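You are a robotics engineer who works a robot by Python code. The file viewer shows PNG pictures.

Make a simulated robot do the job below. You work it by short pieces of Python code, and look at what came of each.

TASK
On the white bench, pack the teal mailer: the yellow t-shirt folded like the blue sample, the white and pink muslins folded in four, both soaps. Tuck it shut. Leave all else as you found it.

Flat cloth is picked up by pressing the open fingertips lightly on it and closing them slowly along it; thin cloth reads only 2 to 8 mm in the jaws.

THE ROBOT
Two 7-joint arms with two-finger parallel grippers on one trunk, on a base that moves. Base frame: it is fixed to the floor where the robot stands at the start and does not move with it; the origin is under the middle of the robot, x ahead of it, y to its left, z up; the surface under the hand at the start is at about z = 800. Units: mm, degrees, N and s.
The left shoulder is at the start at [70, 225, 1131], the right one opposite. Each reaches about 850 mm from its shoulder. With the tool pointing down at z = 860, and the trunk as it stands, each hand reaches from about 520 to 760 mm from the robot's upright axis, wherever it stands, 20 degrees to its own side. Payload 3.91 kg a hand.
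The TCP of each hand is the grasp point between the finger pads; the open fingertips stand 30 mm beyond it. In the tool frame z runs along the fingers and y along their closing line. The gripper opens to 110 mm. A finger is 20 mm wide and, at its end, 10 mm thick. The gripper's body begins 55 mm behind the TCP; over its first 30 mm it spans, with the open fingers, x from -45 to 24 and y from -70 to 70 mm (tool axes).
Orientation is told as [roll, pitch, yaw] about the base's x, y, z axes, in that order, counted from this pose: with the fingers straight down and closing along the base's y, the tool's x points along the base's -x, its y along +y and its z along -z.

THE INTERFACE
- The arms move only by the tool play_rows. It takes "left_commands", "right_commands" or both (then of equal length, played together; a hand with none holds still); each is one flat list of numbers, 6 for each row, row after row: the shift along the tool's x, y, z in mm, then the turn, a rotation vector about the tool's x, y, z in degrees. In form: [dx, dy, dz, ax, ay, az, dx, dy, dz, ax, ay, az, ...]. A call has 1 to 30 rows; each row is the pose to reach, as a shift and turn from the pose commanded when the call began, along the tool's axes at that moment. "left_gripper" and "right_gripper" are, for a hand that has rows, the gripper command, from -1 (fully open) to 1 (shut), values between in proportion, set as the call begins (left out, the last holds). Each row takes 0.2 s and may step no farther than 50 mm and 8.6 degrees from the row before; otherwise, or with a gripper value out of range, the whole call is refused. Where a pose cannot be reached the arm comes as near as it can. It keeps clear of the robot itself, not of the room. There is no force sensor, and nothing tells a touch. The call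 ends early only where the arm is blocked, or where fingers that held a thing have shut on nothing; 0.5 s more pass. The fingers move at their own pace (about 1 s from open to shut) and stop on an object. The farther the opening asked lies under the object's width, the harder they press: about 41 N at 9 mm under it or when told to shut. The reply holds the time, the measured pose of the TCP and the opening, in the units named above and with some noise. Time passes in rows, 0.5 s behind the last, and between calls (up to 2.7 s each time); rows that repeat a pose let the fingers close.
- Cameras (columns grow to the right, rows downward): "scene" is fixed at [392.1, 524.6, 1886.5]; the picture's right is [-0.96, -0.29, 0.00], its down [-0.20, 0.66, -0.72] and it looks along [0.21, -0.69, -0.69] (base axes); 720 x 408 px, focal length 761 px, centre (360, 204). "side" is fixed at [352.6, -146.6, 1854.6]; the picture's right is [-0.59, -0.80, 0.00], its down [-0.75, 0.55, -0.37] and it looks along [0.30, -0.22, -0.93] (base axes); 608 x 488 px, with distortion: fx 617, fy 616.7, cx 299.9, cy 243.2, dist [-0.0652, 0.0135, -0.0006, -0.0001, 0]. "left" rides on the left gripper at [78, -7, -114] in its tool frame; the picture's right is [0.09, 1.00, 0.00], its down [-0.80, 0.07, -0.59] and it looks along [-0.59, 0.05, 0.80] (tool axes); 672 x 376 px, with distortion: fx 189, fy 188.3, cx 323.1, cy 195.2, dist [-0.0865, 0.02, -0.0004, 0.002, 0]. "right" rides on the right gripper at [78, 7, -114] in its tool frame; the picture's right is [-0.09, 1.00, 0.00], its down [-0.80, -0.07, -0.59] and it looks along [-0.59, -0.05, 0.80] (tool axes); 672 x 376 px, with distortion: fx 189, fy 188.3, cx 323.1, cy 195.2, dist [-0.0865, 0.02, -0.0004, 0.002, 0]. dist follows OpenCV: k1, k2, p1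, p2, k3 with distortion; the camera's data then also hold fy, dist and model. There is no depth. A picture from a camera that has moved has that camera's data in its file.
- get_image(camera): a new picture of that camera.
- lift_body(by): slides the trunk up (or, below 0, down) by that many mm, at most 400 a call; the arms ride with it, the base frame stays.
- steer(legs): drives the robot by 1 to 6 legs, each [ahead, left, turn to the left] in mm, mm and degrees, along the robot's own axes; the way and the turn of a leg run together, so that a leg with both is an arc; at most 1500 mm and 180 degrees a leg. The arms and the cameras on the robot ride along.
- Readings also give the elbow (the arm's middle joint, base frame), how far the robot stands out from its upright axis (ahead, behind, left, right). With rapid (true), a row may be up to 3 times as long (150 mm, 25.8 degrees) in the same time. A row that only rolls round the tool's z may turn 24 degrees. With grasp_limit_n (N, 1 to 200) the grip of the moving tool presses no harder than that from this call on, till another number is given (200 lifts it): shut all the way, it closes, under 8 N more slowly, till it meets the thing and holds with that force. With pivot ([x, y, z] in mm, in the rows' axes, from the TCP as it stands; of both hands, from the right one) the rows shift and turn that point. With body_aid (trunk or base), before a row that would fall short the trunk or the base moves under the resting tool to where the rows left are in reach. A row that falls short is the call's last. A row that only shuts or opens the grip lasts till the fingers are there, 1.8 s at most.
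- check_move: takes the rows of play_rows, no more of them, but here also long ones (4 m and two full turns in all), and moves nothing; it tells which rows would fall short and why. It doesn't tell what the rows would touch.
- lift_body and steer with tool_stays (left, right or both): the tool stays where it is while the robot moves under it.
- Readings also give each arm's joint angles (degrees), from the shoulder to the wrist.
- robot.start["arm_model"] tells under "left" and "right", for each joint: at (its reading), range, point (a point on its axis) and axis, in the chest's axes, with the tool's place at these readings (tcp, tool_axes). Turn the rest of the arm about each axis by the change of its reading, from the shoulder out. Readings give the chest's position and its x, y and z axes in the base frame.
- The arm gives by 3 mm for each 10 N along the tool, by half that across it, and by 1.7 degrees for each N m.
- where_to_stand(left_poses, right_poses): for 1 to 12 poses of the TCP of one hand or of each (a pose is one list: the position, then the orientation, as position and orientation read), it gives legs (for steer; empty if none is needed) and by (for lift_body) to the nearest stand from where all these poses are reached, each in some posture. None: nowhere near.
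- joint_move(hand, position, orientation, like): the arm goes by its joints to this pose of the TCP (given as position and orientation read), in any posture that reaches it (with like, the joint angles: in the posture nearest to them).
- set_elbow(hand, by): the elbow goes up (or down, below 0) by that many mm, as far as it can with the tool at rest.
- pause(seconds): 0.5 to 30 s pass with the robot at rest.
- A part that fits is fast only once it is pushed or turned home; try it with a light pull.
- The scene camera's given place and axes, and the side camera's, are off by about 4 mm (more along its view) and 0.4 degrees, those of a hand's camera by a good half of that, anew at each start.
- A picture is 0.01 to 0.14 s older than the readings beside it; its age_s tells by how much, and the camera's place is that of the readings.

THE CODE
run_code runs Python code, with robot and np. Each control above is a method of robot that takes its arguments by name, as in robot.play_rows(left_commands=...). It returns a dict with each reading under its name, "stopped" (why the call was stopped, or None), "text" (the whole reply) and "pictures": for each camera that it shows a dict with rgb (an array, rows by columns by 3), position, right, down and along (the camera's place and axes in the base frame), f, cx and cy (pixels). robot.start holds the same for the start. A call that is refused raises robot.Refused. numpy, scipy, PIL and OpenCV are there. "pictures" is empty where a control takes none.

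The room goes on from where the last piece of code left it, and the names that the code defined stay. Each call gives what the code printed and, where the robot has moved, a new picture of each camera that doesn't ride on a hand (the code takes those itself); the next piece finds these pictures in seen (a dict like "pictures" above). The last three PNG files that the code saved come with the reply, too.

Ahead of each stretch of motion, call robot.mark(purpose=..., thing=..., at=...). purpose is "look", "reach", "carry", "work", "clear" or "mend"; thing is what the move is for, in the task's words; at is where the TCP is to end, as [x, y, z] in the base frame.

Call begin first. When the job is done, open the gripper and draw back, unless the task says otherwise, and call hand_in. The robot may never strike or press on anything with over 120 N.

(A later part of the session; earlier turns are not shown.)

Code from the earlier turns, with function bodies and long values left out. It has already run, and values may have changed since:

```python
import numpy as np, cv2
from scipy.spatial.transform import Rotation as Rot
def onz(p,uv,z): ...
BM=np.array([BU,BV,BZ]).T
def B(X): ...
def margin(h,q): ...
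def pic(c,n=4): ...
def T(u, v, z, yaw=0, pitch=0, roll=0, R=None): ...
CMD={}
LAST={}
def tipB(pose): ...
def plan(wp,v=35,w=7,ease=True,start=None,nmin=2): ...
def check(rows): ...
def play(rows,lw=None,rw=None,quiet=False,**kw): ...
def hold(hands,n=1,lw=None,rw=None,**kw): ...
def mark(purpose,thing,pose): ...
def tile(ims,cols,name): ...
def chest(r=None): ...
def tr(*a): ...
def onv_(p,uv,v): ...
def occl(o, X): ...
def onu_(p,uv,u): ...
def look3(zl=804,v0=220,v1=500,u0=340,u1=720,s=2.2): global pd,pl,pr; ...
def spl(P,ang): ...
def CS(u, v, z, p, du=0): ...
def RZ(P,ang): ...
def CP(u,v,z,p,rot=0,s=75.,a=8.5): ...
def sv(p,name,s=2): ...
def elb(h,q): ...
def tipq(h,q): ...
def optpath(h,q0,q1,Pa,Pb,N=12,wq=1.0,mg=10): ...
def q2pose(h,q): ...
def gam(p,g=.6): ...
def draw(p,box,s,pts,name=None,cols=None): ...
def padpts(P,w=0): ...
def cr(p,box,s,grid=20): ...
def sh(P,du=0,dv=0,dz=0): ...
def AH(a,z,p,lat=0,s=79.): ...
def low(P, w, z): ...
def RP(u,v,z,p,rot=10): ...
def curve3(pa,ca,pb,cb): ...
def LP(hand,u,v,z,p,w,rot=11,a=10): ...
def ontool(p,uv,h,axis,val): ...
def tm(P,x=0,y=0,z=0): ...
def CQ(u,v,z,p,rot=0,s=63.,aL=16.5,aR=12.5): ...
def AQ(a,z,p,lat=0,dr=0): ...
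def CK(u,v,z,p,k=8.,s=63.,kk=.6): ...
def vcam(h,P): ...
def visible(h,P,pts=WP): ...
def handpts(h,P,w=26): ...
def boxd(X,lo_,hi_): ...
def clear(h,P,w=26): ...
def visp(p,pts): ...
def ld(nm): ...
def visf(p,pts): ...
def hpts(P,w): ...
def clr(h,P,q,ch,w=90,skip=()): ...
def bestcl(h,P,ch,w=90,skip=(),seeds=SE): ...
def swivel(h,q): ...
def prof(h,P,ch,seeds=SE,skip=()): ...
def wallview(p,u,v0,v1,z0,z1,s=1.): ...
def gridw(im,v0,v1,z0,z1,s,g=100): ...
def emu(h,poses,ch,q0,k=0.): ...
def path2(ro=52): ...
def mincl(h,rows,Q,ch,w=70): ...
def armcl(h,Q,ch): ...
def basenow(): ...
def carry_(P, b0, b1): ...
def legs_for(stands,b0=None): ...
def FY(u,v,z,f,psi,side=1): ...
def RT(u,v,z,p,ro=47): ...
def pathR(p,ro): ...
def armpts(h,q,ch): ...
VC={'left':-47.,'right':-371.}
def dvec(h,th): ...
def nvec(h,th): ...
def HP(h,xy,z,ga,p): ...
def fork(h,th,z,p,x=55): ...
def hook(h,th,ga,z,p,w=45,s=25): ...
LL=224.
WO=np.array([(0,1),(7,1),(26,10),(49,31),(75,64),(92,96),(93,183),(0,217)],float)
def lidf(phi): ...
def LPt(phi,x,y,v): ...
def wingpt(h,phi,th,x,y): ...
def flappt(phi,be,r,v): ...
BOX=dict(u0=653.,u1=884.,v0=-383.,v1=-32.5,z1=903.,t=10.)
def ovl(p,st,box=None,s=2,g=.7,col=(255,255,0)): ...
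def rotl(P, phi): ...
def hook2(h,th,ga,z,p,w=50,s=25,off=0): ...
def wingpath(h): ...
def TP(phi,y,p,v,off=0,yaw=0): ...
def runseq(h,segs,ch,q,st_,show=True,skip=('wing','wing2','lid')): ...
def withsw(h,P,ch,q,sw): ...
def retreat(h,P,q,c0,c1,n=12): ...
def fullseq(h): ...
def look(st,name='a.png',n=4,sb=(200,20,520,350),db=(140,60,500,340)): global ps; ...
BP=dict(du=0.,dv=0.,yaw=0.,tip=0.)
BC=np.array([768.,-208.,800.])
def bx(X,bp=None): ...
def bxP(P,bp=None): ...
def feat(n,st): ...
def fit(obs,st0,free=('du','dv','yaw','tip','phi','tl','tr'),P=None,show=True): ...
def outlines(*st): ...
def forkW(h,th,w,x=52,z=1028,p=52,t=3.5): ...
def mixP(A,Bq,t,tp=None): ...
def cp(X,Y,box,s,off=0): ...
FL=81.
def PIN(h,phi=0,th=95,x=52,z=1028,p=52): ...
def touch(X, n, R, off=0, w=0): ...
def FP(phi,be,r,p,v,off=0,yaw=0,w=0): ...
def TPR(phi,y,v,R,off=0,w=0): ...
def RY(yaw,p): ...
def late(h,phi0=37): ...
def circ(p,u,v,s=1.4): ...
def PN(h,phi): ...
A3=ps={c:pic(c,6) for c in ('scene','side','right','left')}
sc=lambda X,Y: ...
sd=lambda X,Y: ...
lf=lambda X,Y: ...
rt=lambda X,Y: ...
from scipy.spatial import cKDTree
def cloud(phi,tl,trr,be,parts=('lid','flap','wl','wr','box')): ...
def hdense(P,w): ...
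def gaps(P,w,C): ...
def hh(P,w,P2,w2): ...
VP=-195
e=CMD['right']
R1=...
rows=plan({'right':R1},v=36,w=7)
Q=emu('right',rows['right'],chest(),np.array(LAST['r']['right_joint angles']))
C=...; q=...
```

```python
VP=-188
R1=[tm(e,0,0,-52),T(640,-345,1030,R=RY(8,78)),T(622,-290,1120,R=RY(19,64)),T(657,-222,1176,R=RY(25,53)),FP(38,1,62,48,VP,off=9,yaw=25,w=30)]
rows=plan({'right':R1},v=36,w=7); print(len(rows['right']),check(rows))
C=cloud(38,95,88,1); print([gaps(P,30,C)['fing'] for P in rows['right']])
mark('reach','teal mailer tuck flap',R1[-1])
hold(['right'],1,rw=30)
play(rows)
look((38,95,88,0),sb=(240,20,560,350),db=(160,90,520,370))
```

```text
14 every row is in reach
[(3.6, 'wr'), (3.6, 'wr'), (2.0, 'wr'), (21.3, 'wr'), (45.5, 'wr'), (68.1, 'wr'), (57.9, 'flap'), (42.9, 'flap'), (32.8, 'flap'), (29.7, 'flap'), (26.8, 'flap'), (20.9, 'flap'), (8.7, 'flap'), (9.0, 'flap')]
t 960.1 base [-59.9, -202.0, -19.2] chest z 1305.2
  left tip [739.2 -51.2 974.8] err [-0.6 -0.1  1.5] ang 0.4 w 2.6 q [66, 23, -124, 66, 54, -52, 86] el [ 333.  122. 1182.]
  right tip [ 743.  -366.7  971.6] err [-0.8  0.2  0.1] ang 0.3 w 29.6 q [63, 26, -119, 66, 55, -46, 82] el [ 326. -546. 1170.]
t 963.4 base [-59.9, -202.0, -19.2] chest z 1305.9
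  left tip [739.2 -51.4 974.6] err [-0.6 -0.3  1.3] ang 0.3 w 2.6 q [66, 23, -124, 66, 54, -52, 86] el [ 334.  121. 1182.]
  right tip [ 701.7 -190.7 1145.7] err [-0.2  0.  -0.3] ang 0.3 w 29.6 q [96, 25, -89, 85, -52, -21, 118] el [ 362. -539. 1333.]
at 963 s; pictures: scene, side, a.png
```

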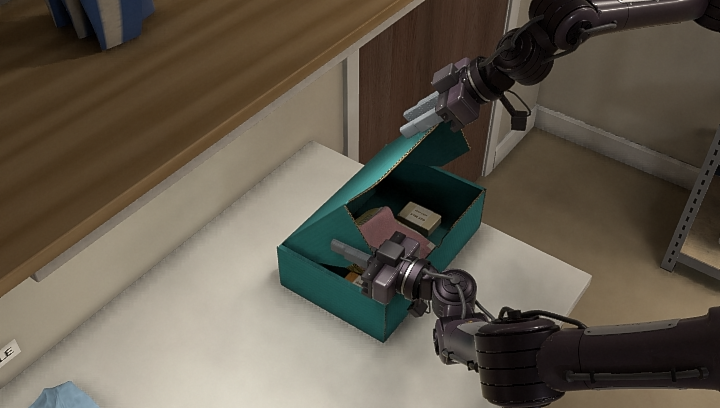

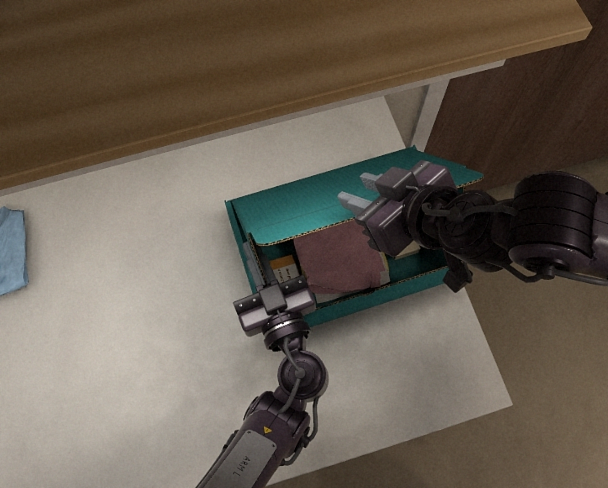

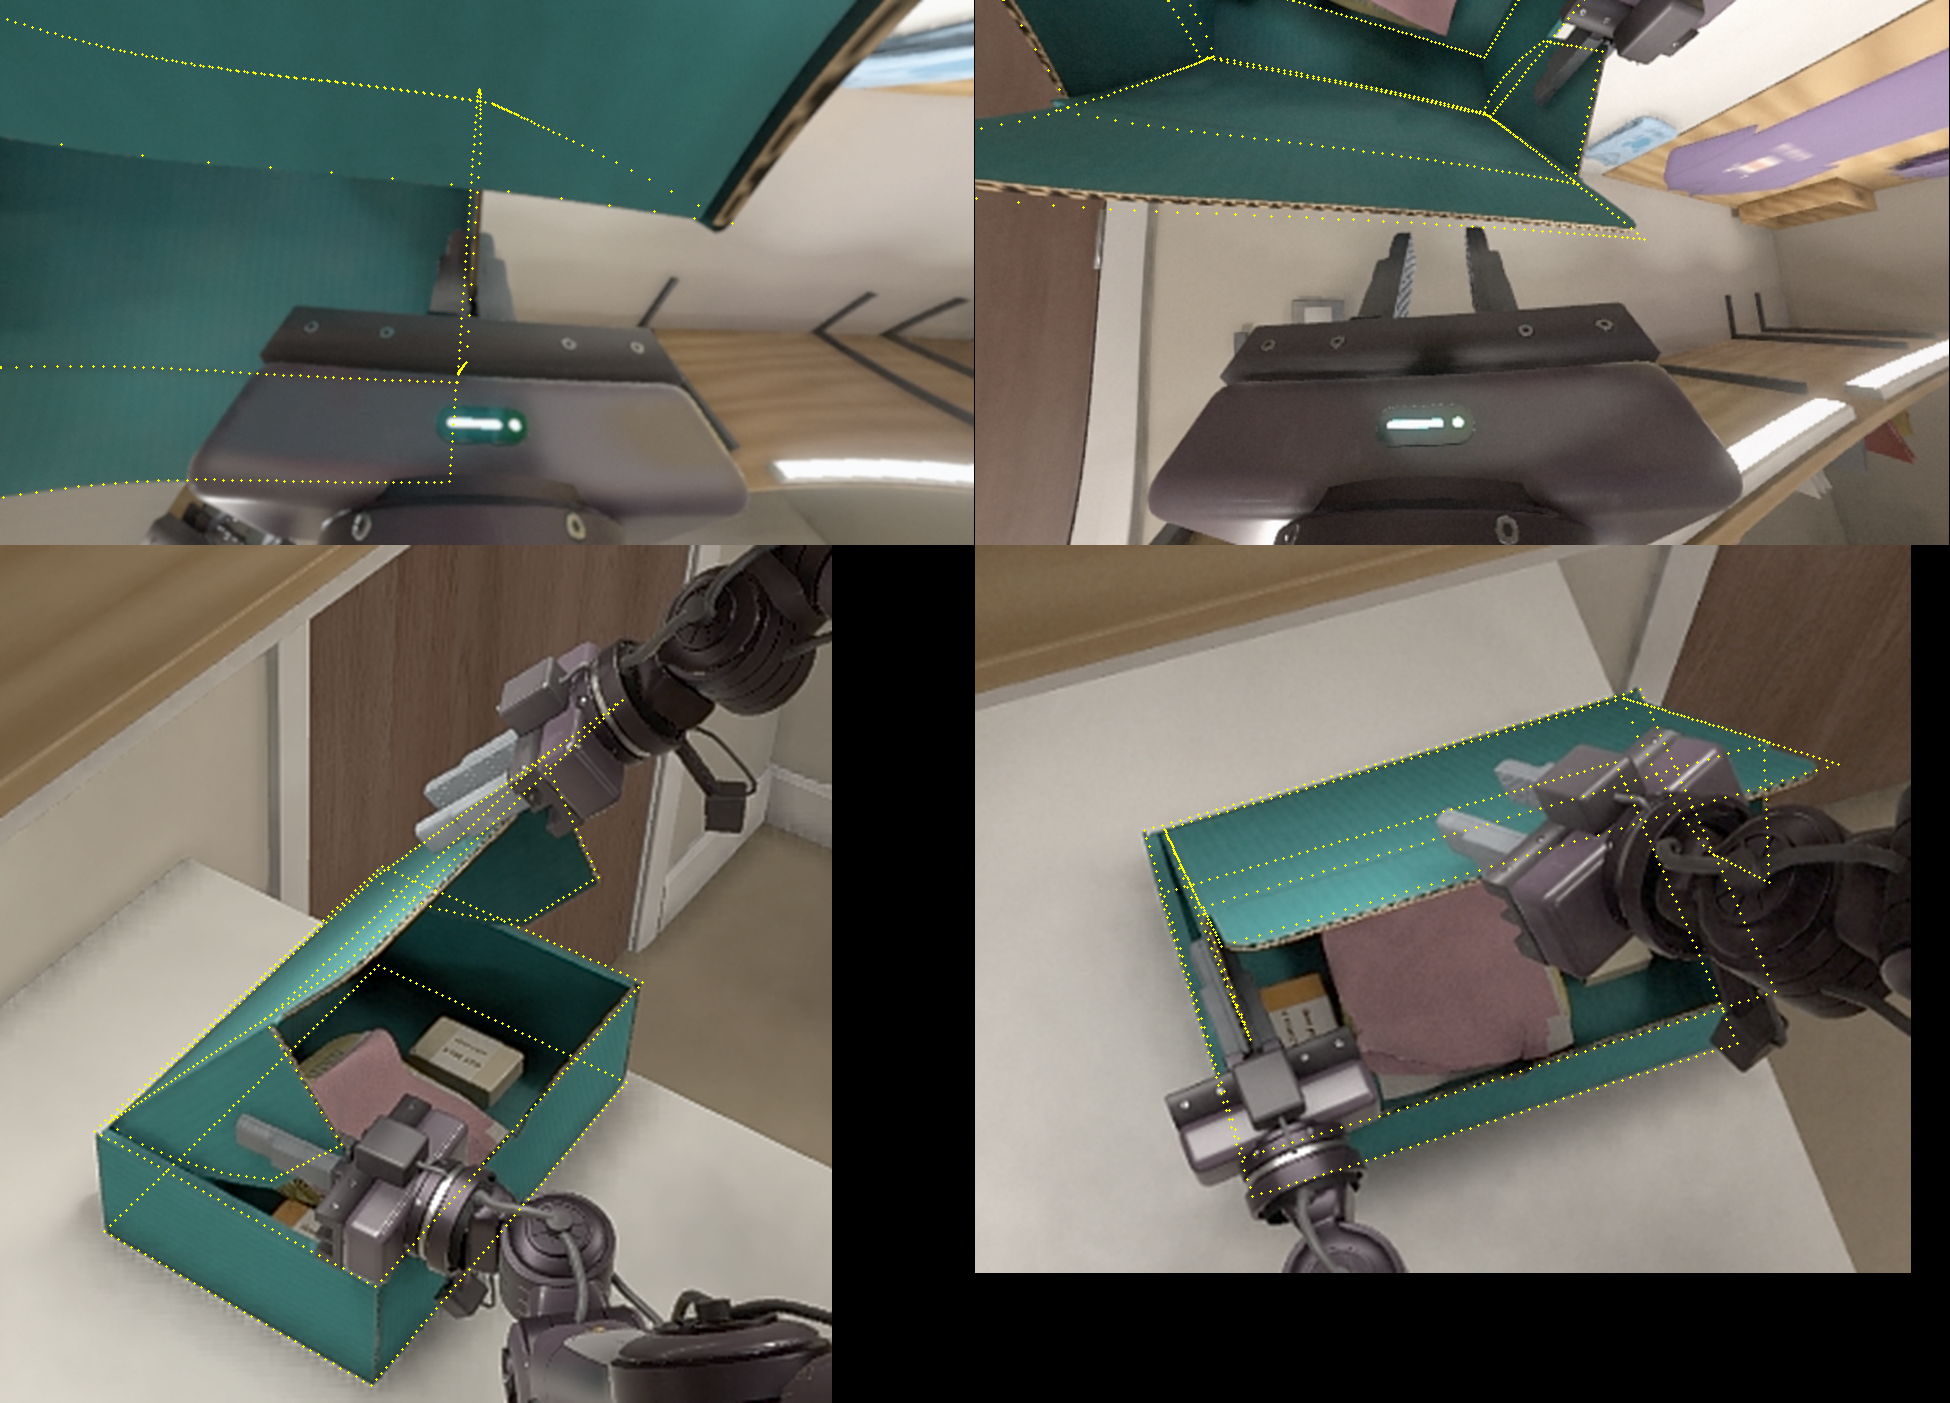

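```python
FL=80.
def corners(w): return np.array([[x,y,0] for x in (10,-10) for y in (w/2+6,-w/2-6)],float)
def rollpath(states,r0,v0,w=30):
    # states: (phi,beta,yaw,pitch,dr,off). The touching corner keeps its place on the flap.
    out=[]; info=[]; rs=None
    for phi,be,yaw,p,dr,off in states:
        psi=np.radians(phi+be); n=np.array([np.cos(psi),0,np.sin(psi)]); dirv=np.array([-np.sin(psi),0,np.cos(psi)])
        R=RY(yaw,p); cs=corners(w)@(BM.T@R).T; k=int(np.argmin(cs@n))
        if rs is None: r=r0; vv=v0+cs[k][1]
        else: r=rs[k]; vv=vs[k]
        r+=dr
        tip=flappt(phi,be,r,vv)+n*(1.5+off)-cs[k]
        rs=[(tip+c-flappt(phi,be,0,0))@dirv for c in cs]; vs=[(tip+c)[1] for c in cs]
        out.append(bxP(T(*tip,R=R))); info.append((phi,be,k,np.round(rs).tolist()))
    return out,info
stA=[(38,b,np.interp(b,(0,50,88),(24,12,10)),np.interp(b,(0,88),(48,66)),0,0) for b in (3,12,22,32,42,52,62,71,80,88)]
PA,info=rollpath(stA,67,-186)
q=np.array(LAST['r']['right_joint angles'])
print(tipB(CMD['right']).round())
for P,i in zip(PA,info):
    q,er=emu('right',[P],chest(),q)[0]; C=cloud(i[0],95,88,i[1])
    print(i,tipB(P).round(),q.round().astype(int),gaps(P,30,C),hh(P,30,CMD['left'],3))
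```

```text
[ 702. -191. 1146.]
(38, 3, 0, [67.0, 56.0, 70.0, 59.0]) [ 691. -189. 1140.] [ 95  26 -90  88 -52 -24 120] {'fing': (2.2, 'flap'), 'body': (42.7, 'flap'), 'cam': (99.4, 'flap')} 119
(38, 12, 0, [67.0, 55.0, 68.0, 56.0]) [ 683. -190. 1132.] [ 94  27 -90  91 -51 -29 123] {'fing': (2.4, 'flap'), 'body': (44.4, 'flap'), 'cam': (101.7, 'flap')} 112
(38, 22, 0, [67.0, 55.0, 65.0, 53.0]) [ 675. -190. 1123.] [ 92  27 -91  94 -49 -34 125] {'fing': (2.5, 'flap'), 'body': (46.9, 'flap'), 'cam': (104.6, 'flap')} 103
(38, 32, 0, [67.0, 56.0, 62.0, 51.0]) [ 668. -191. 1113.] [ 91  27 -93  97 -47 -40 127] {'fing': (2.1, 'flap'), 'body': (50.1, 'flap'), 'cam': (107.6, 'flap')} 93
(38, 42, 0, [67.0, 57.0, 59.0, 49.0]) [ 664. -192. 1102.] [ 90  27 -94  98 -45 -45 129] {'fing': (1.8, 'flap'), 'body': (53.8, 'flap'), 'cam': (110.8, 'flap')} 84
(38, 52, 0, [67.0, 58.0, 57.0, 48.0]) [ 662. -192. 1091.] [ 88  27 -96  99 -41 -49 129] {'fing': (1.5, 'flap'), 'body': (57.4, 'flap'), 'cam': (113.7, 'flap')} 74
(38, 62, 1, [66.0, 58.0, 54.0, 46.0]) [ 662. -192. 1081.] [  88   27 -100   99  -35  -52  127] {'fing': (2.5, 'flap'), 'body': (59.7, 'flap'), 'cam': (115.0, 'flap')} 66
(38, 71, 1, [66.0, 58.0, 52.0, 44.0]) [ 664. -192. 1072.] [  88   27 -103   99  -30  -53  125] {'fing': (2.6, 'flap'), 'body': (62.1, 'flap'), 'cam': (116.5, 'flap')} 59
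(38, 80, 1, [65.0, 58.0, 49.0, 42.0]) [ 668. -192. 1063.] [  88   26 -107   98  -24  -55  123] {'fing': (2.6, 'flap'), 'body': (64.8, 'flap'), 'cam': (118.4, 'flap')} 54
(38, 88, 1, [64.0, 58.0, 47.0, 41.0]) [ 672. -192. 1057.] [  89   25 -110   97  -18  -56  122] {'fing': (2.6, 'flap'), 'body': (67.2, 'flap'), 'cam': (120.3, 'flap')} 51
at 963 s; pictures: none, as the robot has not moved
```

```python
PA,info=rollpath(stA,69,-186)
rows=plan({'right':PA[:6]},v=11,w=4); print(len(rows['right']),check(rows))
mark('work','teal mailer tuck flap',PA[5])
play(rows)
look((38,95,88,52),sb=(240,20,560,350),db=(160,90,520,370))
```

```text
9 every row is in reach
t 965.5 base [-59.8, -202.0, -19.2] chest z 1305.5
  left tip [738.5 -51.3 973.6] err [-1.3 -0.2  0.3] ang 0.8 w 2.6 q [66, 23, -125, 65, 55, -52, 86] el [ 333.  119. 1180.]
  right tip [ 660.2 -191.2 1094.9] err [0.3 1.1 4.3] ang 0.6 w 29.6 q [89, 27, -96, 100, -42, -50, 130] el [ 360. -548. 1297.]
at 966 s; pictures: scene, side, a.png
```

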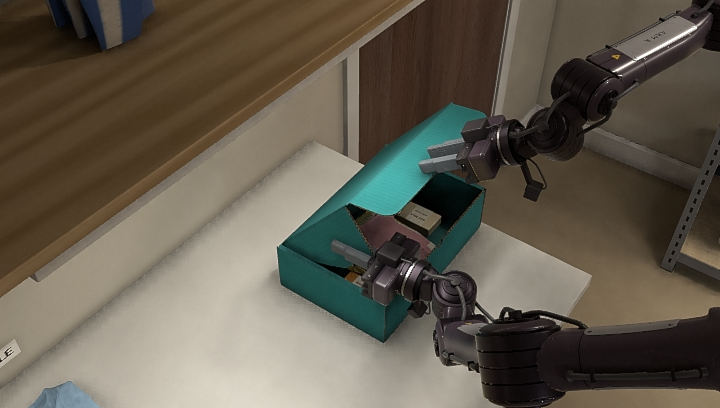

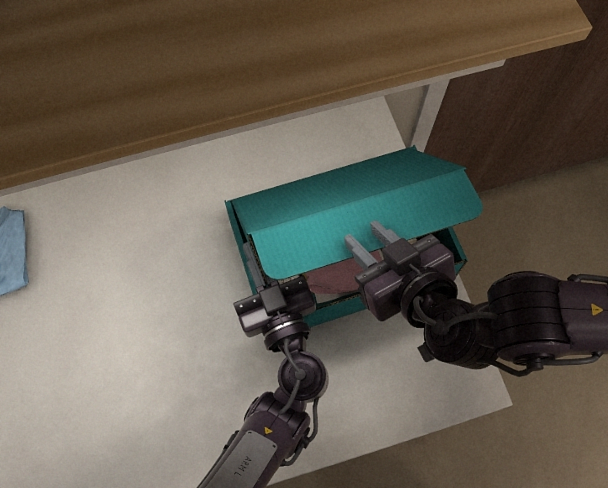

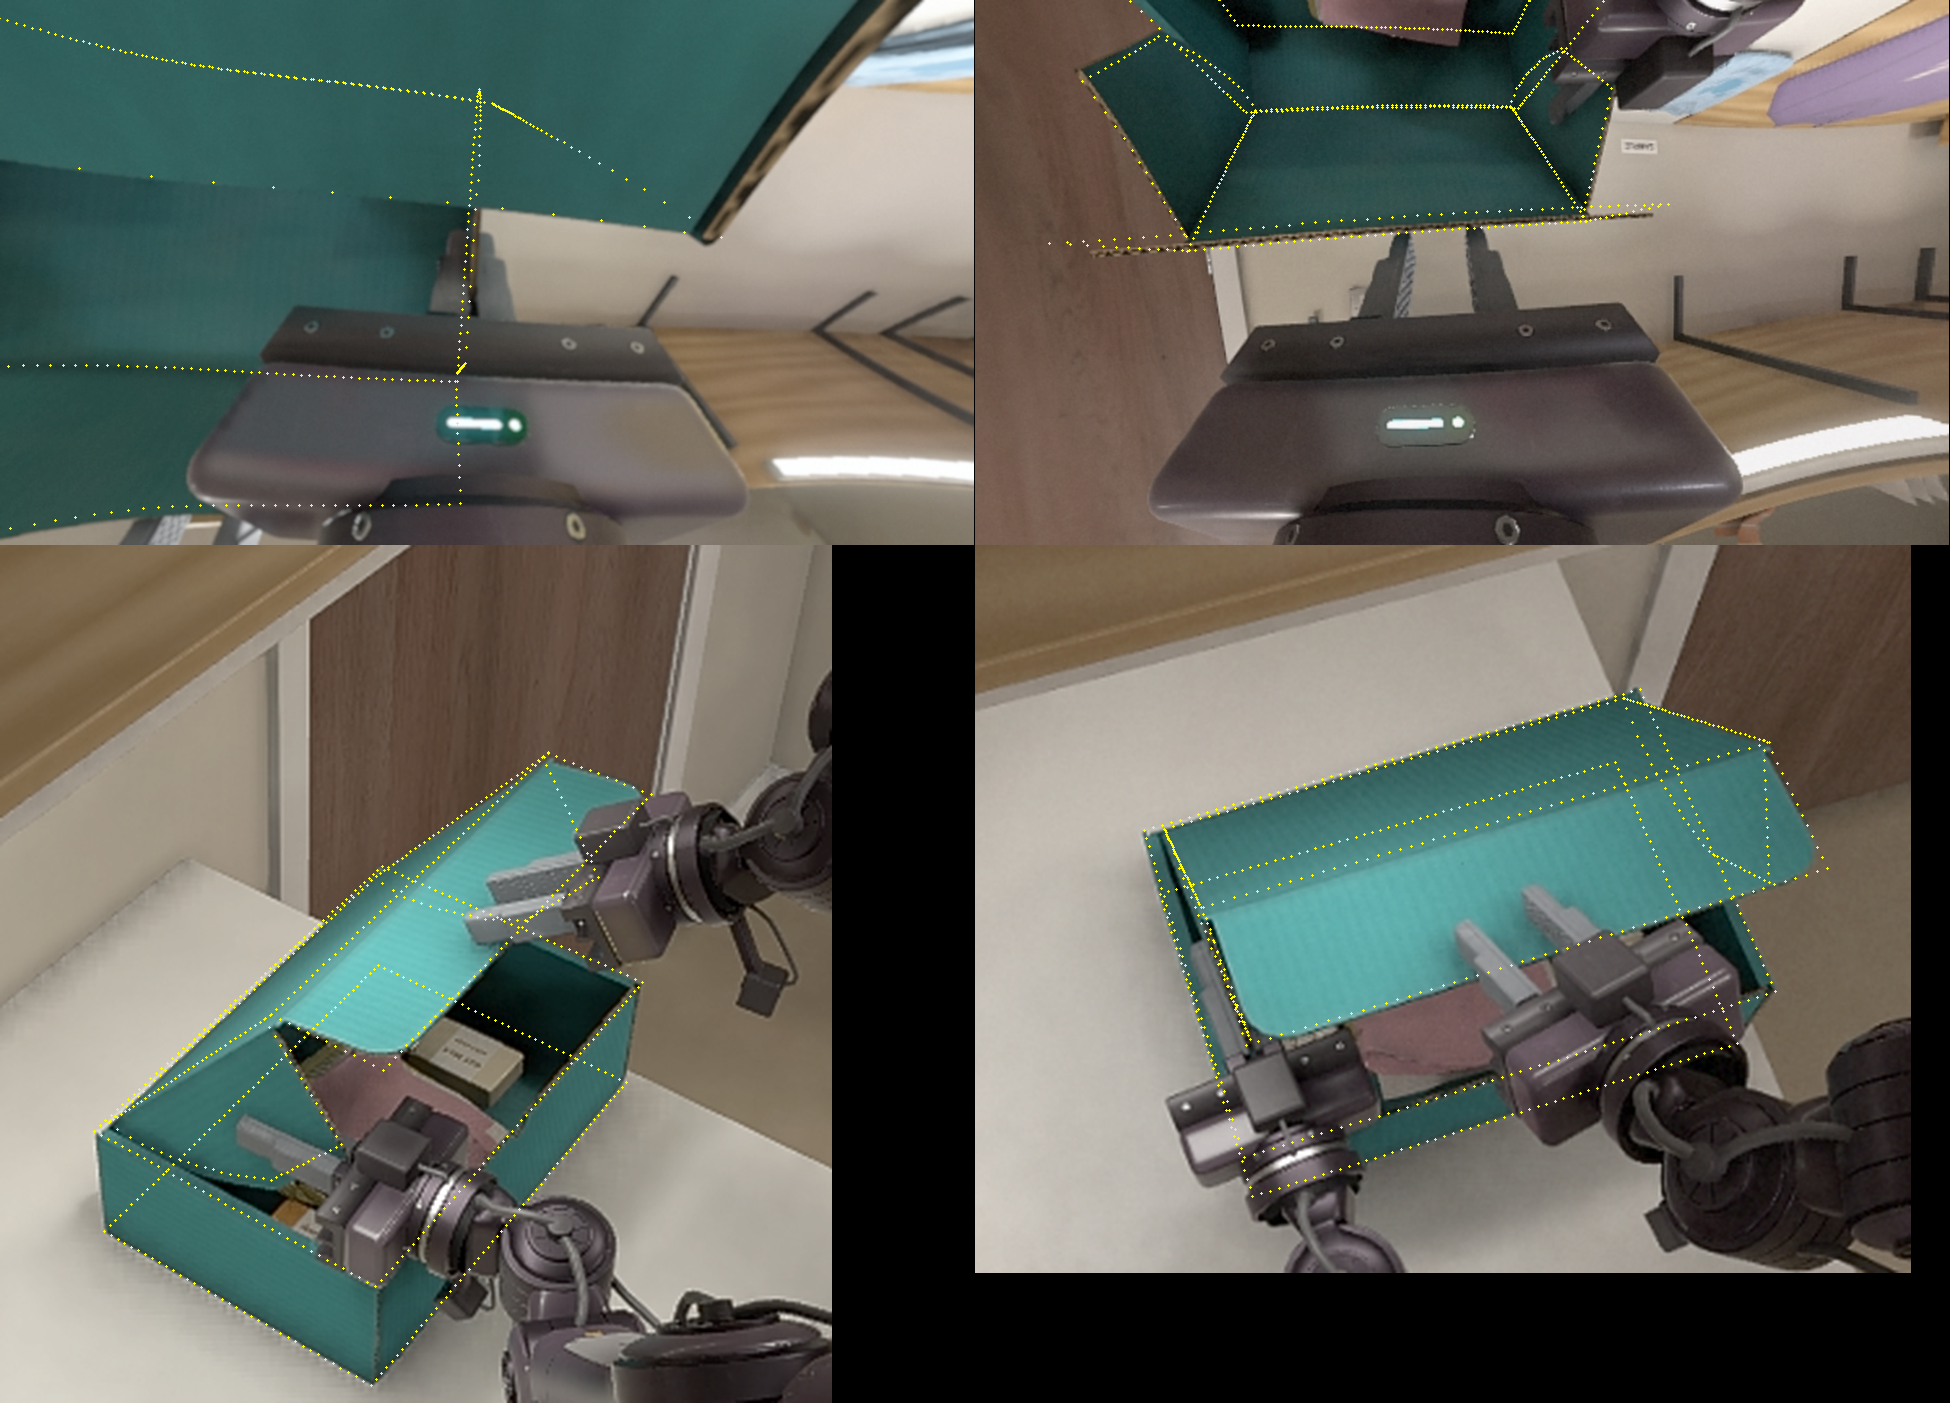

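```python
rows=plan({'right':PA[6:]},v=11,w=4); print(len(rows['right']),check(rows))
mark('work','teal mailer tuck flap',PA[-1])
play(rows)
look((38,95,88,85),sb=(240,20,560,350),db=(160,90,520,370))
```

```text
6 every row is in reach
t 967.1 base [-59.8, -202.0, -19.2] chest z 1305.5
  left tip [739.3 -50.5 974.2] err [-0.5  0.5  0.9] ang 0.5 w 2.6 q [66, 23, -124, 65, 54, -52, 86] el [ 334.  121. 1181.]
  right tip [ 668.6 -190.9 1058.7] err [-1.5  1.5  3.3] ang 0.6 w 29.6 q [89, 25, -110, 98, -18, -57, 122] el [ 363. -540. 1293.]
at 967 s; pictures: scene, side, a.png
```

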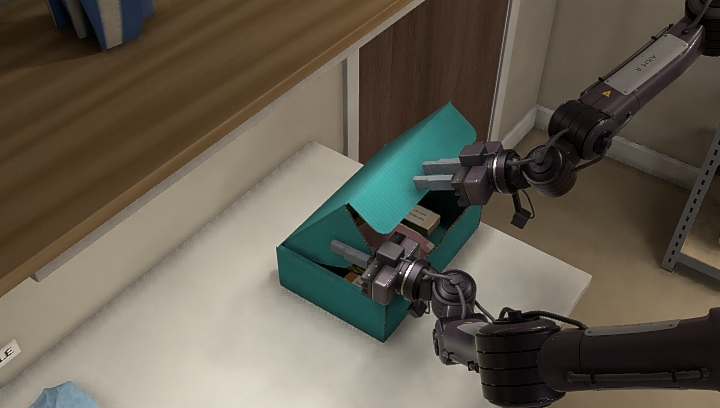

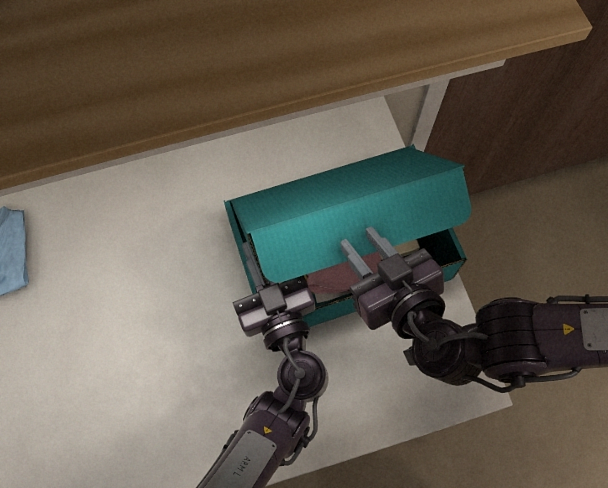

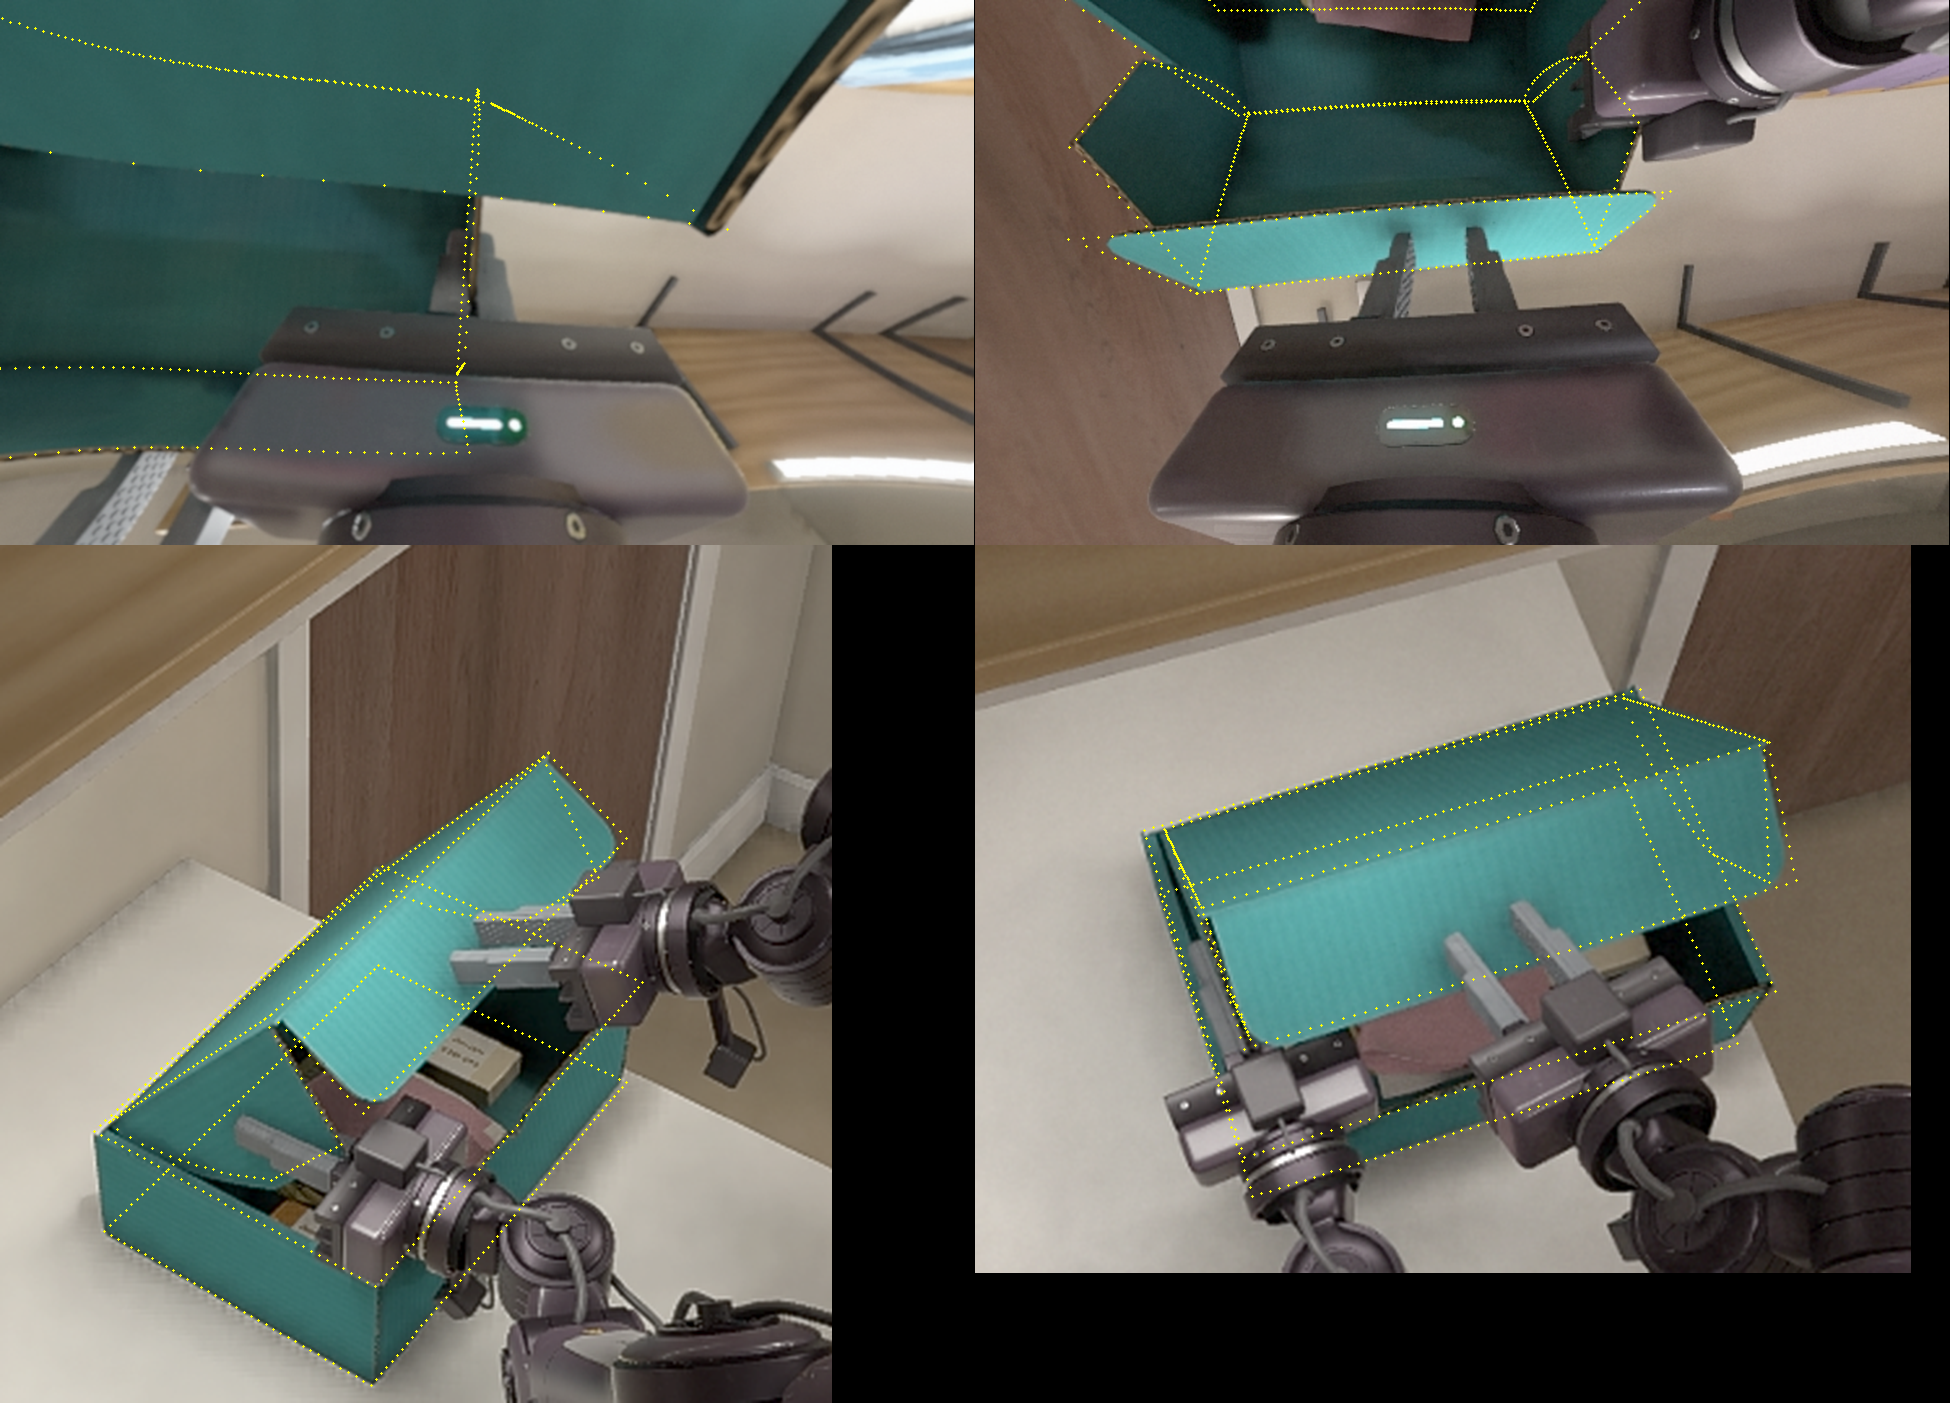

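```python
A4=ps
BP.update(du=-21.8,dv=-.6,yaw=1.5)
stB=[(38,88,10,66,0,0),(47,93,10,71,0,0),(55,100,10,77,1,0),(61,107,10,82,1,0),(65,112,10,85,0,0),(69,112,10,86,0,0),(72,112,10,87,0,0)]
PB,infoB=rollpath(stB,60,-191)
q=np.array(LAST['r']['right_joint angles']); print(tipB(CMD['right']).round(1))
CB=[cloud(i[0],88,88,i[1]) for i in infoB]
for P,i,C in zip(PB,infoB,CB):
    q,er=emu('right',[P],chest(),q)[0]
    print(i,tipB(P).round(),q.round().astype(int),round(er,1),gaps(P,30,{'box':C['box']}),hdense(P,30)['cam'][:,2].min().round(),'flaptip',bx(flappt(i[0],i[1],FL,-208)).round())
print('wall',bx([656,-208,904]).round())
def RS(yaw,p,sp): return RY(yaw,p)@Rot.from_euler('z',sp,degrees=True).as_matrix()
def TPc(phi,y,v,R,off=0,w=30):
    a=np.radians(phi); n=np.array([np.cos(a),0,np.sin(a)]); cs=corners(w)@(BM.T@R).T; k=int(np.argmin(cs@n))
    return bxP(T(*(LPt(phi,0,y,v)+n*(1.5+off)-cs[k]),R=R))
res=[]
ch=chest(); C90=cloud(90,90,90,90)
for yaw in (-30,-45,-60,-75):
  for p in (20,30,40):
    for sp in (-30,0,30,60):
      R=RS(yaw,p,sp); ok=True; cl=[]; mg=[]
      q=np.array([100,20,-115,60,-20,25,100.])
      for i,C,Pr_ in ((infoB[0],CB[0],PB[0]),(infoB[4],CB[4],PB[4]),((90,),C90,None)):
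        P=TPc(i[0],155,-150,R); q,er=emu('left',[P],ch,q)[0]
        g=gaps(P,30,{k:C[k] for k in ('lid','flap')}); cl.append(min(g['body'][0],g['cam'][0],hh(P,30,Pr_,30)-20 if Pr_ else 99,clr('left',P,q,ch,30,skip=('wing','wing2','lid','box'))[0]))
        mg.append(round(margin('left',q).min()) if er<1 else -99)
      res.append((min(cl),min(mg),yaw,p,sp,cl,mg))
for r_ in sorted([x for x in res if x[1]>5],key=lambda x:-x[0])[:14]: print(r_)
```

```text
[ 670.1 -192.3 1055.4]
(38, 88, 1, [66.0, 60.0, 49.0, 43.0]) [ 672. -194. 1056.] [  89   25 -111   97  -17  -55  121] 0.2 {'fing': (145.7, 'box'), 'body': (167.0, 'box'), 'cam': (156.9, 'box')} 1016.0 flaptip [ 657. -211. 1033.]
(47, 93, 1, [65.0, 60.0, 46.0, 41.0]) [ 655. -194. 1021.] [  91   21 -125   98    2  -60  117] 0.0 {'fing': (108.6, 'box'), 'body': (131.8, 'box'), 'cam': (138.6, 'box')} 968.0 flaptip [ 644. -211.  995.]
(55, 100, 1, [64.0, 61.0, 45.0, 41.0]) [ 647. -195.  988.] [  91   12 -141   93   21  -66  117] 0.0 {'fing': (74.0, 'box'), 'body': (98.3, 'box'), 'cam': (125.0, 'box')} 919.0 flaptip [ 642. -211.  960.]
(61, 107, 1, [64.0, 62.0, 44.0, 42.0]) [ 646. -195.  962.] [  82    8 -145   84   42  -66  102] 0.2 {'fing': (48.7, 'box'), 'body': (74.3, 'box'), 'cam': (114.6, 'box')} 881.0 flaptip [ 647. -211.  934.]
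(65, 112, 3, [62.0, 62.0, 42.0, 42.0]) [ 648. -195.  947.] [  75    8 -144   76   53  -64   92] 0.1 {'fing': (33.2, 'box'), 'body': (62.1, 'box'), 'cam': (110.0, 'box')} 858.0 flaptip [ 652. -211.  919.]
(69, 112, 3, [62.0, 62.0, 42.0, 42.0]) [ 645. -195.  932.] [  72    6 -145   72   57  -63   91] 0.1 {'fing': (18.5, 'box'), 'body': (60.0, 'box'), 'cam': (112.1, 'box')} 841.0 flaptip [ 652. -211.  904.]
(72, 112, 3, [61.0, 62.0, 42.0, 42.0]) [ 643. -195.  921.] [  68    5 -145   68   59  -61   89] 0.0 {'fing': (7.4, 'box'), 'body': (60.3, 'box'), 'cam': (112.7, 'box')} 828.0 flaptip [ 652. -211.  893.]
wall [ 634. -212.  904.]
(17.5, 9, -60, 30, -30, [17.5, 34, 56.9], [9, 30, 36])
(13.3, 18, -45, 30, 0, [13.3, 38.9, 68.1], [18, 23, 22])
(13.2, 23, -30, 30, 0, [13.2, 38.8, 68.1], [23, 26, 24])
(11.9, 27, -45, 30, -30, [11.9, 40.1, 56.9], [27, 34, 33])
(10.9, 9, -45, 30, 30, [10.9, 30.3, 57.5], [9, 13, 13])
(10, 13, -30, 30, 30, [10, 32.0, 58.3], [13, 16, 15])
(6.6, 28, -60, 40, -30, [6.6, 34.7, 43.1], [28, 35, 33])
(4.3, 15, -45, 40, 30, [4.3, 19.9, 45.5], [16, 16, 15])
(4.1, 20, -60, 40, 0, [4.1, 28.4, 49.5], [20, 23, 23])
(4.0, 24, -45, 40, 0, [4.0, 28.3, 50.7], [25, 25, 24])
(2.7, 25, -30, 40, 0, [2.7, 28.4, 57.6], [28, 28, 25])
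(2.4, 13, -60, 40, 30, [2.4, 16.4, 43.2], [13, 14, 13])
(2, 16, -30, 40, 30, [2, 22.9, 47.6], [18, 18, 16])
(1.1, 34, -45, 40, -30, [1.1, 21, 43.1], [35, 36, 34])
at 967 s; pictures: none, as the robot has not moved
```

```python
stB=[(38,88,10,66,0,0),(47,93,15,70,0,0),(55,100,20,75,1,0),(61,107,23,79,1,0),(65,112,25,82,0,0),(69,112,25,83,0,0),(72,112,25,84,0,0)]
PB,infoB=rollpath(stB,60,-191)
q=np.array(LAST['r']['right_joint angles'])
for P,i,C in zip(PB,infoB,CB):
    q,er=emu('right',[P],chest(),q)[0]
    print(i,tipB(P).round(),q.round().astype(int),round(er,1),gaps(P,30,{'box':C['box']}),hdense(P,30)['cam'][:,2].min().round())
def armarm(ql,qr,ch):
    A=armpts('left',ql,ch); Bq=armpts('right',qr,ch)
    return round((np.linalg.norm(A[:,None,:3]-Bq[None,:,:3],axis=2)-A[:,None,3]-Bq[None,:,3]).min())
res=[]; qr0=np.array(LAST['r']['right_joint angles'])
for yaw in (-50,-60,-70,-80):
  for p in (28,34,40,46):
    for sp in (-55,-40,-25,-10):
      R=RS(yaw,p,sp); cl=[]; mg=[]
      q=np.array([100,20,-115,60,-20,25,100.])
      for i,C,Pr_ in ((infoB[0],CB[0],PB[0]),(infoB[4],CB[4],PB[4])):
        P=TPc(i[0],160,-180,R); q,er=emu('left',[P],ch,q)[0]
        g=gaps(P,30,{k:C[k] for k in ('lid','flap')}); cl.append((g['body'][0],g['cam'][0],hh(P,30,Pr_,30)-25,clr('left',P,q,ch,30,skip=('wing','wing2','lid','box'))[0]))
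        mg.append(round(margin('left',q).min()) if er<1 else -99)
      res.append((min(min(c) for c in cl),min(mg),yaw,p,sp,cl,mg))
for r_ in sorted([x for x in res if x[1]>5],key=lambda x:-x[0])[:12]: print(r_)
```

```text
(38, 88, 1, [66.0, 60.0, 49.0, 43.0]) [ 672. -194. 1056.] [  89   25 -111   97  -17  -55  121] 0.2 {'fing': (145.7, 'box'), 'body': (167.0, 'box'), 'cam': (156.9, 'box')} 1016.0
(47, 93, 1, [67.0, 60.0, 48.0, 41.0]) [ 653. -194. 1021.] [  93   23 -128   99    6  -54  114] 0.0 {'fing': (108.0, 'box'), 'body': (131.0, 'box'), 'cam': (137.8, 'box')} 971.0
(55, 100, 1, [67.0, 61.0, 48.0, 41.0]) [ 643. -195.  987.] [  93   16 -144   95   30  -53  108] 0.0 {'fing': (73.4, 'box'), 'body': (94.1, 'box'), 'cam': (120.8, 'box')} 924.0
(61, 107, 1, [65.0, 62.0, 45.0, 42.0]) [ 642. -196.  962.] [  84   17 -144   87   45  -47   96] 0.1 {'fing': (47.8, 'box'), 'body': (65.7, 'box'), 'cam': (108.0, 'box')} 888.0
(65, 112, 3, [63.0, 62.0, 43.0, 42.0]) [ 642. -196.  947.] [  78   16 -145   82   52  -43   92] 0.0 {'fing': (32.5, 'box'), 'body': (49.1, 'box'), 'cam': (101.4, 'box')} 866.0
(69, 112, 3, [62.0, 62.0, 42.0, 42.0]) [ 639. -196.  932.] [  75   15 -145   78   54  -42   91] 0.1 {'fing': (17.9, 'box'), 'body': (43.8, 'box'), 'cam': (103.7, 'box')} 849.0
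(72, 112, 3, [61.0, 62.0, 41.0, 42.0]) [ 637. -196.  921.] [  72   14 -145   75   57  -42   90] 0.0 {'fing': (6.8, 'box'), 'body': (42.8, 'box'), 'cam': (104.5, 'box')} 835.0
(19.3, 16, -50, 28, -25, [(19.3, 38.8, 27, 37), (48.3, 51.8, 44, 87)], [16, 33])
(19, 12, -50, 28, -10, [(19.8, 32.3, 19, 38), (45.5, 43.9, 43, 86)], [12, 31])
(15.4, 18, -60, 34, -25, [(15.4, 20.0, 23, 50), (44.0, 29.3, 44, 102)], [18, 34])
(14.4, 18, -60, 34, -40, [(14.4, 28.2, 33, 49), (37.0, 60.8, 29, 96)], [18, 36])
(13, 23, -50, 34, -10, [(13.3, 22.7, 13, 46), (39.5, 31.4, 42, 108)], [23, 27])
(12, 9, -70, 34, -55, [(17.2, 49.7, 12, 42), (35.0, 63.4, 35, 79)], [9, 23])
(11.9, 28, -50, 34, -25, [(11.9, 31.3, 23, 46), (40.5, 60.2, 23, 108)], [28, 34])
(10.7, 16, -60, 34, -10, [(14.3, 10.7, 15, 50), (40.2, 28.0, 44, 102)], [16, 28])
(10, 20, -70, 40, -55, [(10.7, 42.8, 10, 45), (25.9, 54.2, 36, 103)], [20, 38])
(8.3, 27, -60, 40, -25, [(8.3, 9.4, 18, 63), (37.3, 17.8, 44, 124)], [27, 32])
(7, 8, -60, 28, -55, [(12.7, 62.1, 7, 37), (37.8, 75.2, 39, 70)], [8, 21])
(6.9, 30, -60, 40, -40, [(6.9, 18.9, 28, 64), (28.0, 52.2, 30, 117)], [30, 39])
at 967 s; pictures: none, as the robot has not moved
```

```python
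Rt=RS(-53,29,-27); YL,VL=162,-178
def slerpR(A,Bq,t): return (Rot.from_matrix(A)*Rot.from_rotvec(t*(Rot.from_matrix(A).inv()*Rot.from_matrix(Bq)).as_rotvec())).as_matrix()
e=CMD['left']
L1=[tm(e,0,0,-58),T(668,-5,985,R=slerpR(e[1],Rt,.15)),T(705,25,1045,R=slerpR(e[1],Rt,.5)),T(765,-30,1075,R=slerpR(e[1],Rt,.88)),sh(TPc(38,YL,VL,Rt,off=28),dv=45),TPc(38,YL,VL,Rt,off=5)]
rows=plan({'left':L1},v=36,w=7); print(len(rows['left']),check(rows))
Q=emu('left',rows['left'],chest(),np.array(LAST['r']['left_joint angles'])); C=cloud(38,88,88,86)
for P,(q,er) in zip(rows['left'],Q): print(tipB(P).round(),q.round().astype(int),round(er,1),gaps(P,30,C),hh(P,30,CMD['right'],30),armarm(q,qr0,chest()),clr('left',P,q,chest(),30,skip=('wing','wing2','lid','box')))
```

```text
18 every row is in reach
[725. -53. 973.] [  66   23 -125   68   57  -54   84] 0.0 {'fing': (2.4, 'wl'), 'body': (15.1, 'flap'), 'cam': (28.3, 'box')} 50 116 (113, 'bench-arm')
[692. -56. 973.] [  67   24 -130   74   66  -58   77] 0.1 {'fing': (2.6, 'wl'), 'body': (41.9, 'flap'), 'cam': (61.5, 'box')} 46 120 (105, 'bench-arm')
[676. -47. 975.] [  69   27 -132   79   68  -57   75] 0.0 {'fing': (13.2, 'wl'), 'body': (56.2, 'flap'), 'cam': (79.6, 'box')} 45 129 (111, 'bench-arm')
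[668. -10. 983.] [  75   40 -131   92   53  -50   81] 0.0 {'fing': (11.2, 'wl'), 'body': (60.0, 'flap'), 'cam': (98.1, 'box')} 66 154 (158, 'bench-arm')
[670.   4. 994.] [  80   49 -128   98   37  -45   88] 0.1 {'fing': (25.0, 'wl'), 'body': (59.0, 'flap'), 'cam': (110.8, 'box')} 81 164 (190, 'bench-arm')
[ 678.   14. 1010.] [  86   55 -125  102   20  -39   95] 0.3 {'fing': (34.4, 'flap'), 'body': (57.8, 'flap'), 'cam': (125.0, 'box')} 94 173 (223, 'bench-arm')
[ 689.   21. 1027.] [  91   57 -121  101    3  -31  102] 0.1 {'fing': (41.5, 'flap'), 'body': (58.3, 'flap'), 'cam': (126.4, 'flap')} 104 184 (250, 'shelf-arm')
[ 701.   25. 1041.] [  95   57 -118   98   -9  -23  107] 0.1 {'fing': (46.4, 'flap'), 'body': (62.0, 'flap'), 'cam': (124.4, 'flap')} 112 197 (210, 'shelf-arm')
[ 713.   23. 1051.] [  98   55 -116   93  -19  -14  109] 0.1 {'fing': (45.4, 'wl'), 'body': (68.3, 'flap'), 'cam': (125.2, 'flap')} 118 208 (172, 'shelf-arm')
[ 726.   15. 1061.] [ 101   50 -115   86  -27   -3  111] 0.1 {'fing': (37.0, 'lid'), 'body': (74.4, 'flap'), 'cam': (125.9, 'flap')} 118 217 (131, 'shelf-arm')
[7.410e+02 1.000e+00 1.068e+03] [ 102   43 -114   76  -34    7  110] 0.1 {'fing': (26.0, 'lid'), 'body': (76.3, 'flap'), 'cam': (126.0, 'flap')} 116 224 (88, 'shelf-arm')
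[ 755.  -16. 1074.] [ 102   34 -115   64  -39   17  109] 0.1 {'fing': (15.3, 'lid'), 'body': (71.8, 'flap'), 'cam': (120.6, 'flap')} 114 230 (49, 'shelf-arm')
[ 768.  -34. 1075.] [ 102   26 -116   52  -43   26  108] 0.2 {'fing': (21.4, 'lid'), 'body': (64.0, 'flap'), 'cam': (109.6, 'flap')} 114 232 (21, 'shelf-arm')
[ 783.  -62. 1068.] [  99   13 -120   35  -45   36  107] 0.0 {'fing': (29.0, 'lid'), 'body': (53.4, 'flap'), 'cam': (88.4, 'flap')} 116 221 (4, 'shelf-arm')
[ 796.  -95. 1057.] [  92   -2 -136   11  -36   55  117] 0.1 {'fing': (32.0, 'lid'), 'body': (49.7, 'flap'), 'cam': (64.6, 'flap')} 101 162 (19, 'shelf-arm')
[ 799. -126. 1047.] [  90   -5 -145   11  -23   58  132] 0.9 {'fing': (27.5, 'lid'), 'body': (42.5, 'flap'), 'cam': (43.9, 'flap')} 84 140 (38, 'shelf-arm')
[ 788. -153. 1039.] [  92   -6 -138   14  -32   52  125] 0.2 {'fing': (13.1, 'lid'), 'body': (29.8, 'flap'), 'cam': (38.0, 'flap')} 66 127 (39, 'shelf-arm')
[ 782. -163. 1035.] [  93   -5 -134   18  -36   48  122] 0.1 {'fing': (5.9, 'lid'), 'body': (24.3, 'flap'), 'cam': (38.3, 'flap')} 59 128 (37, 'shelf-arm')
at 967 s; pictures: scene, side
```

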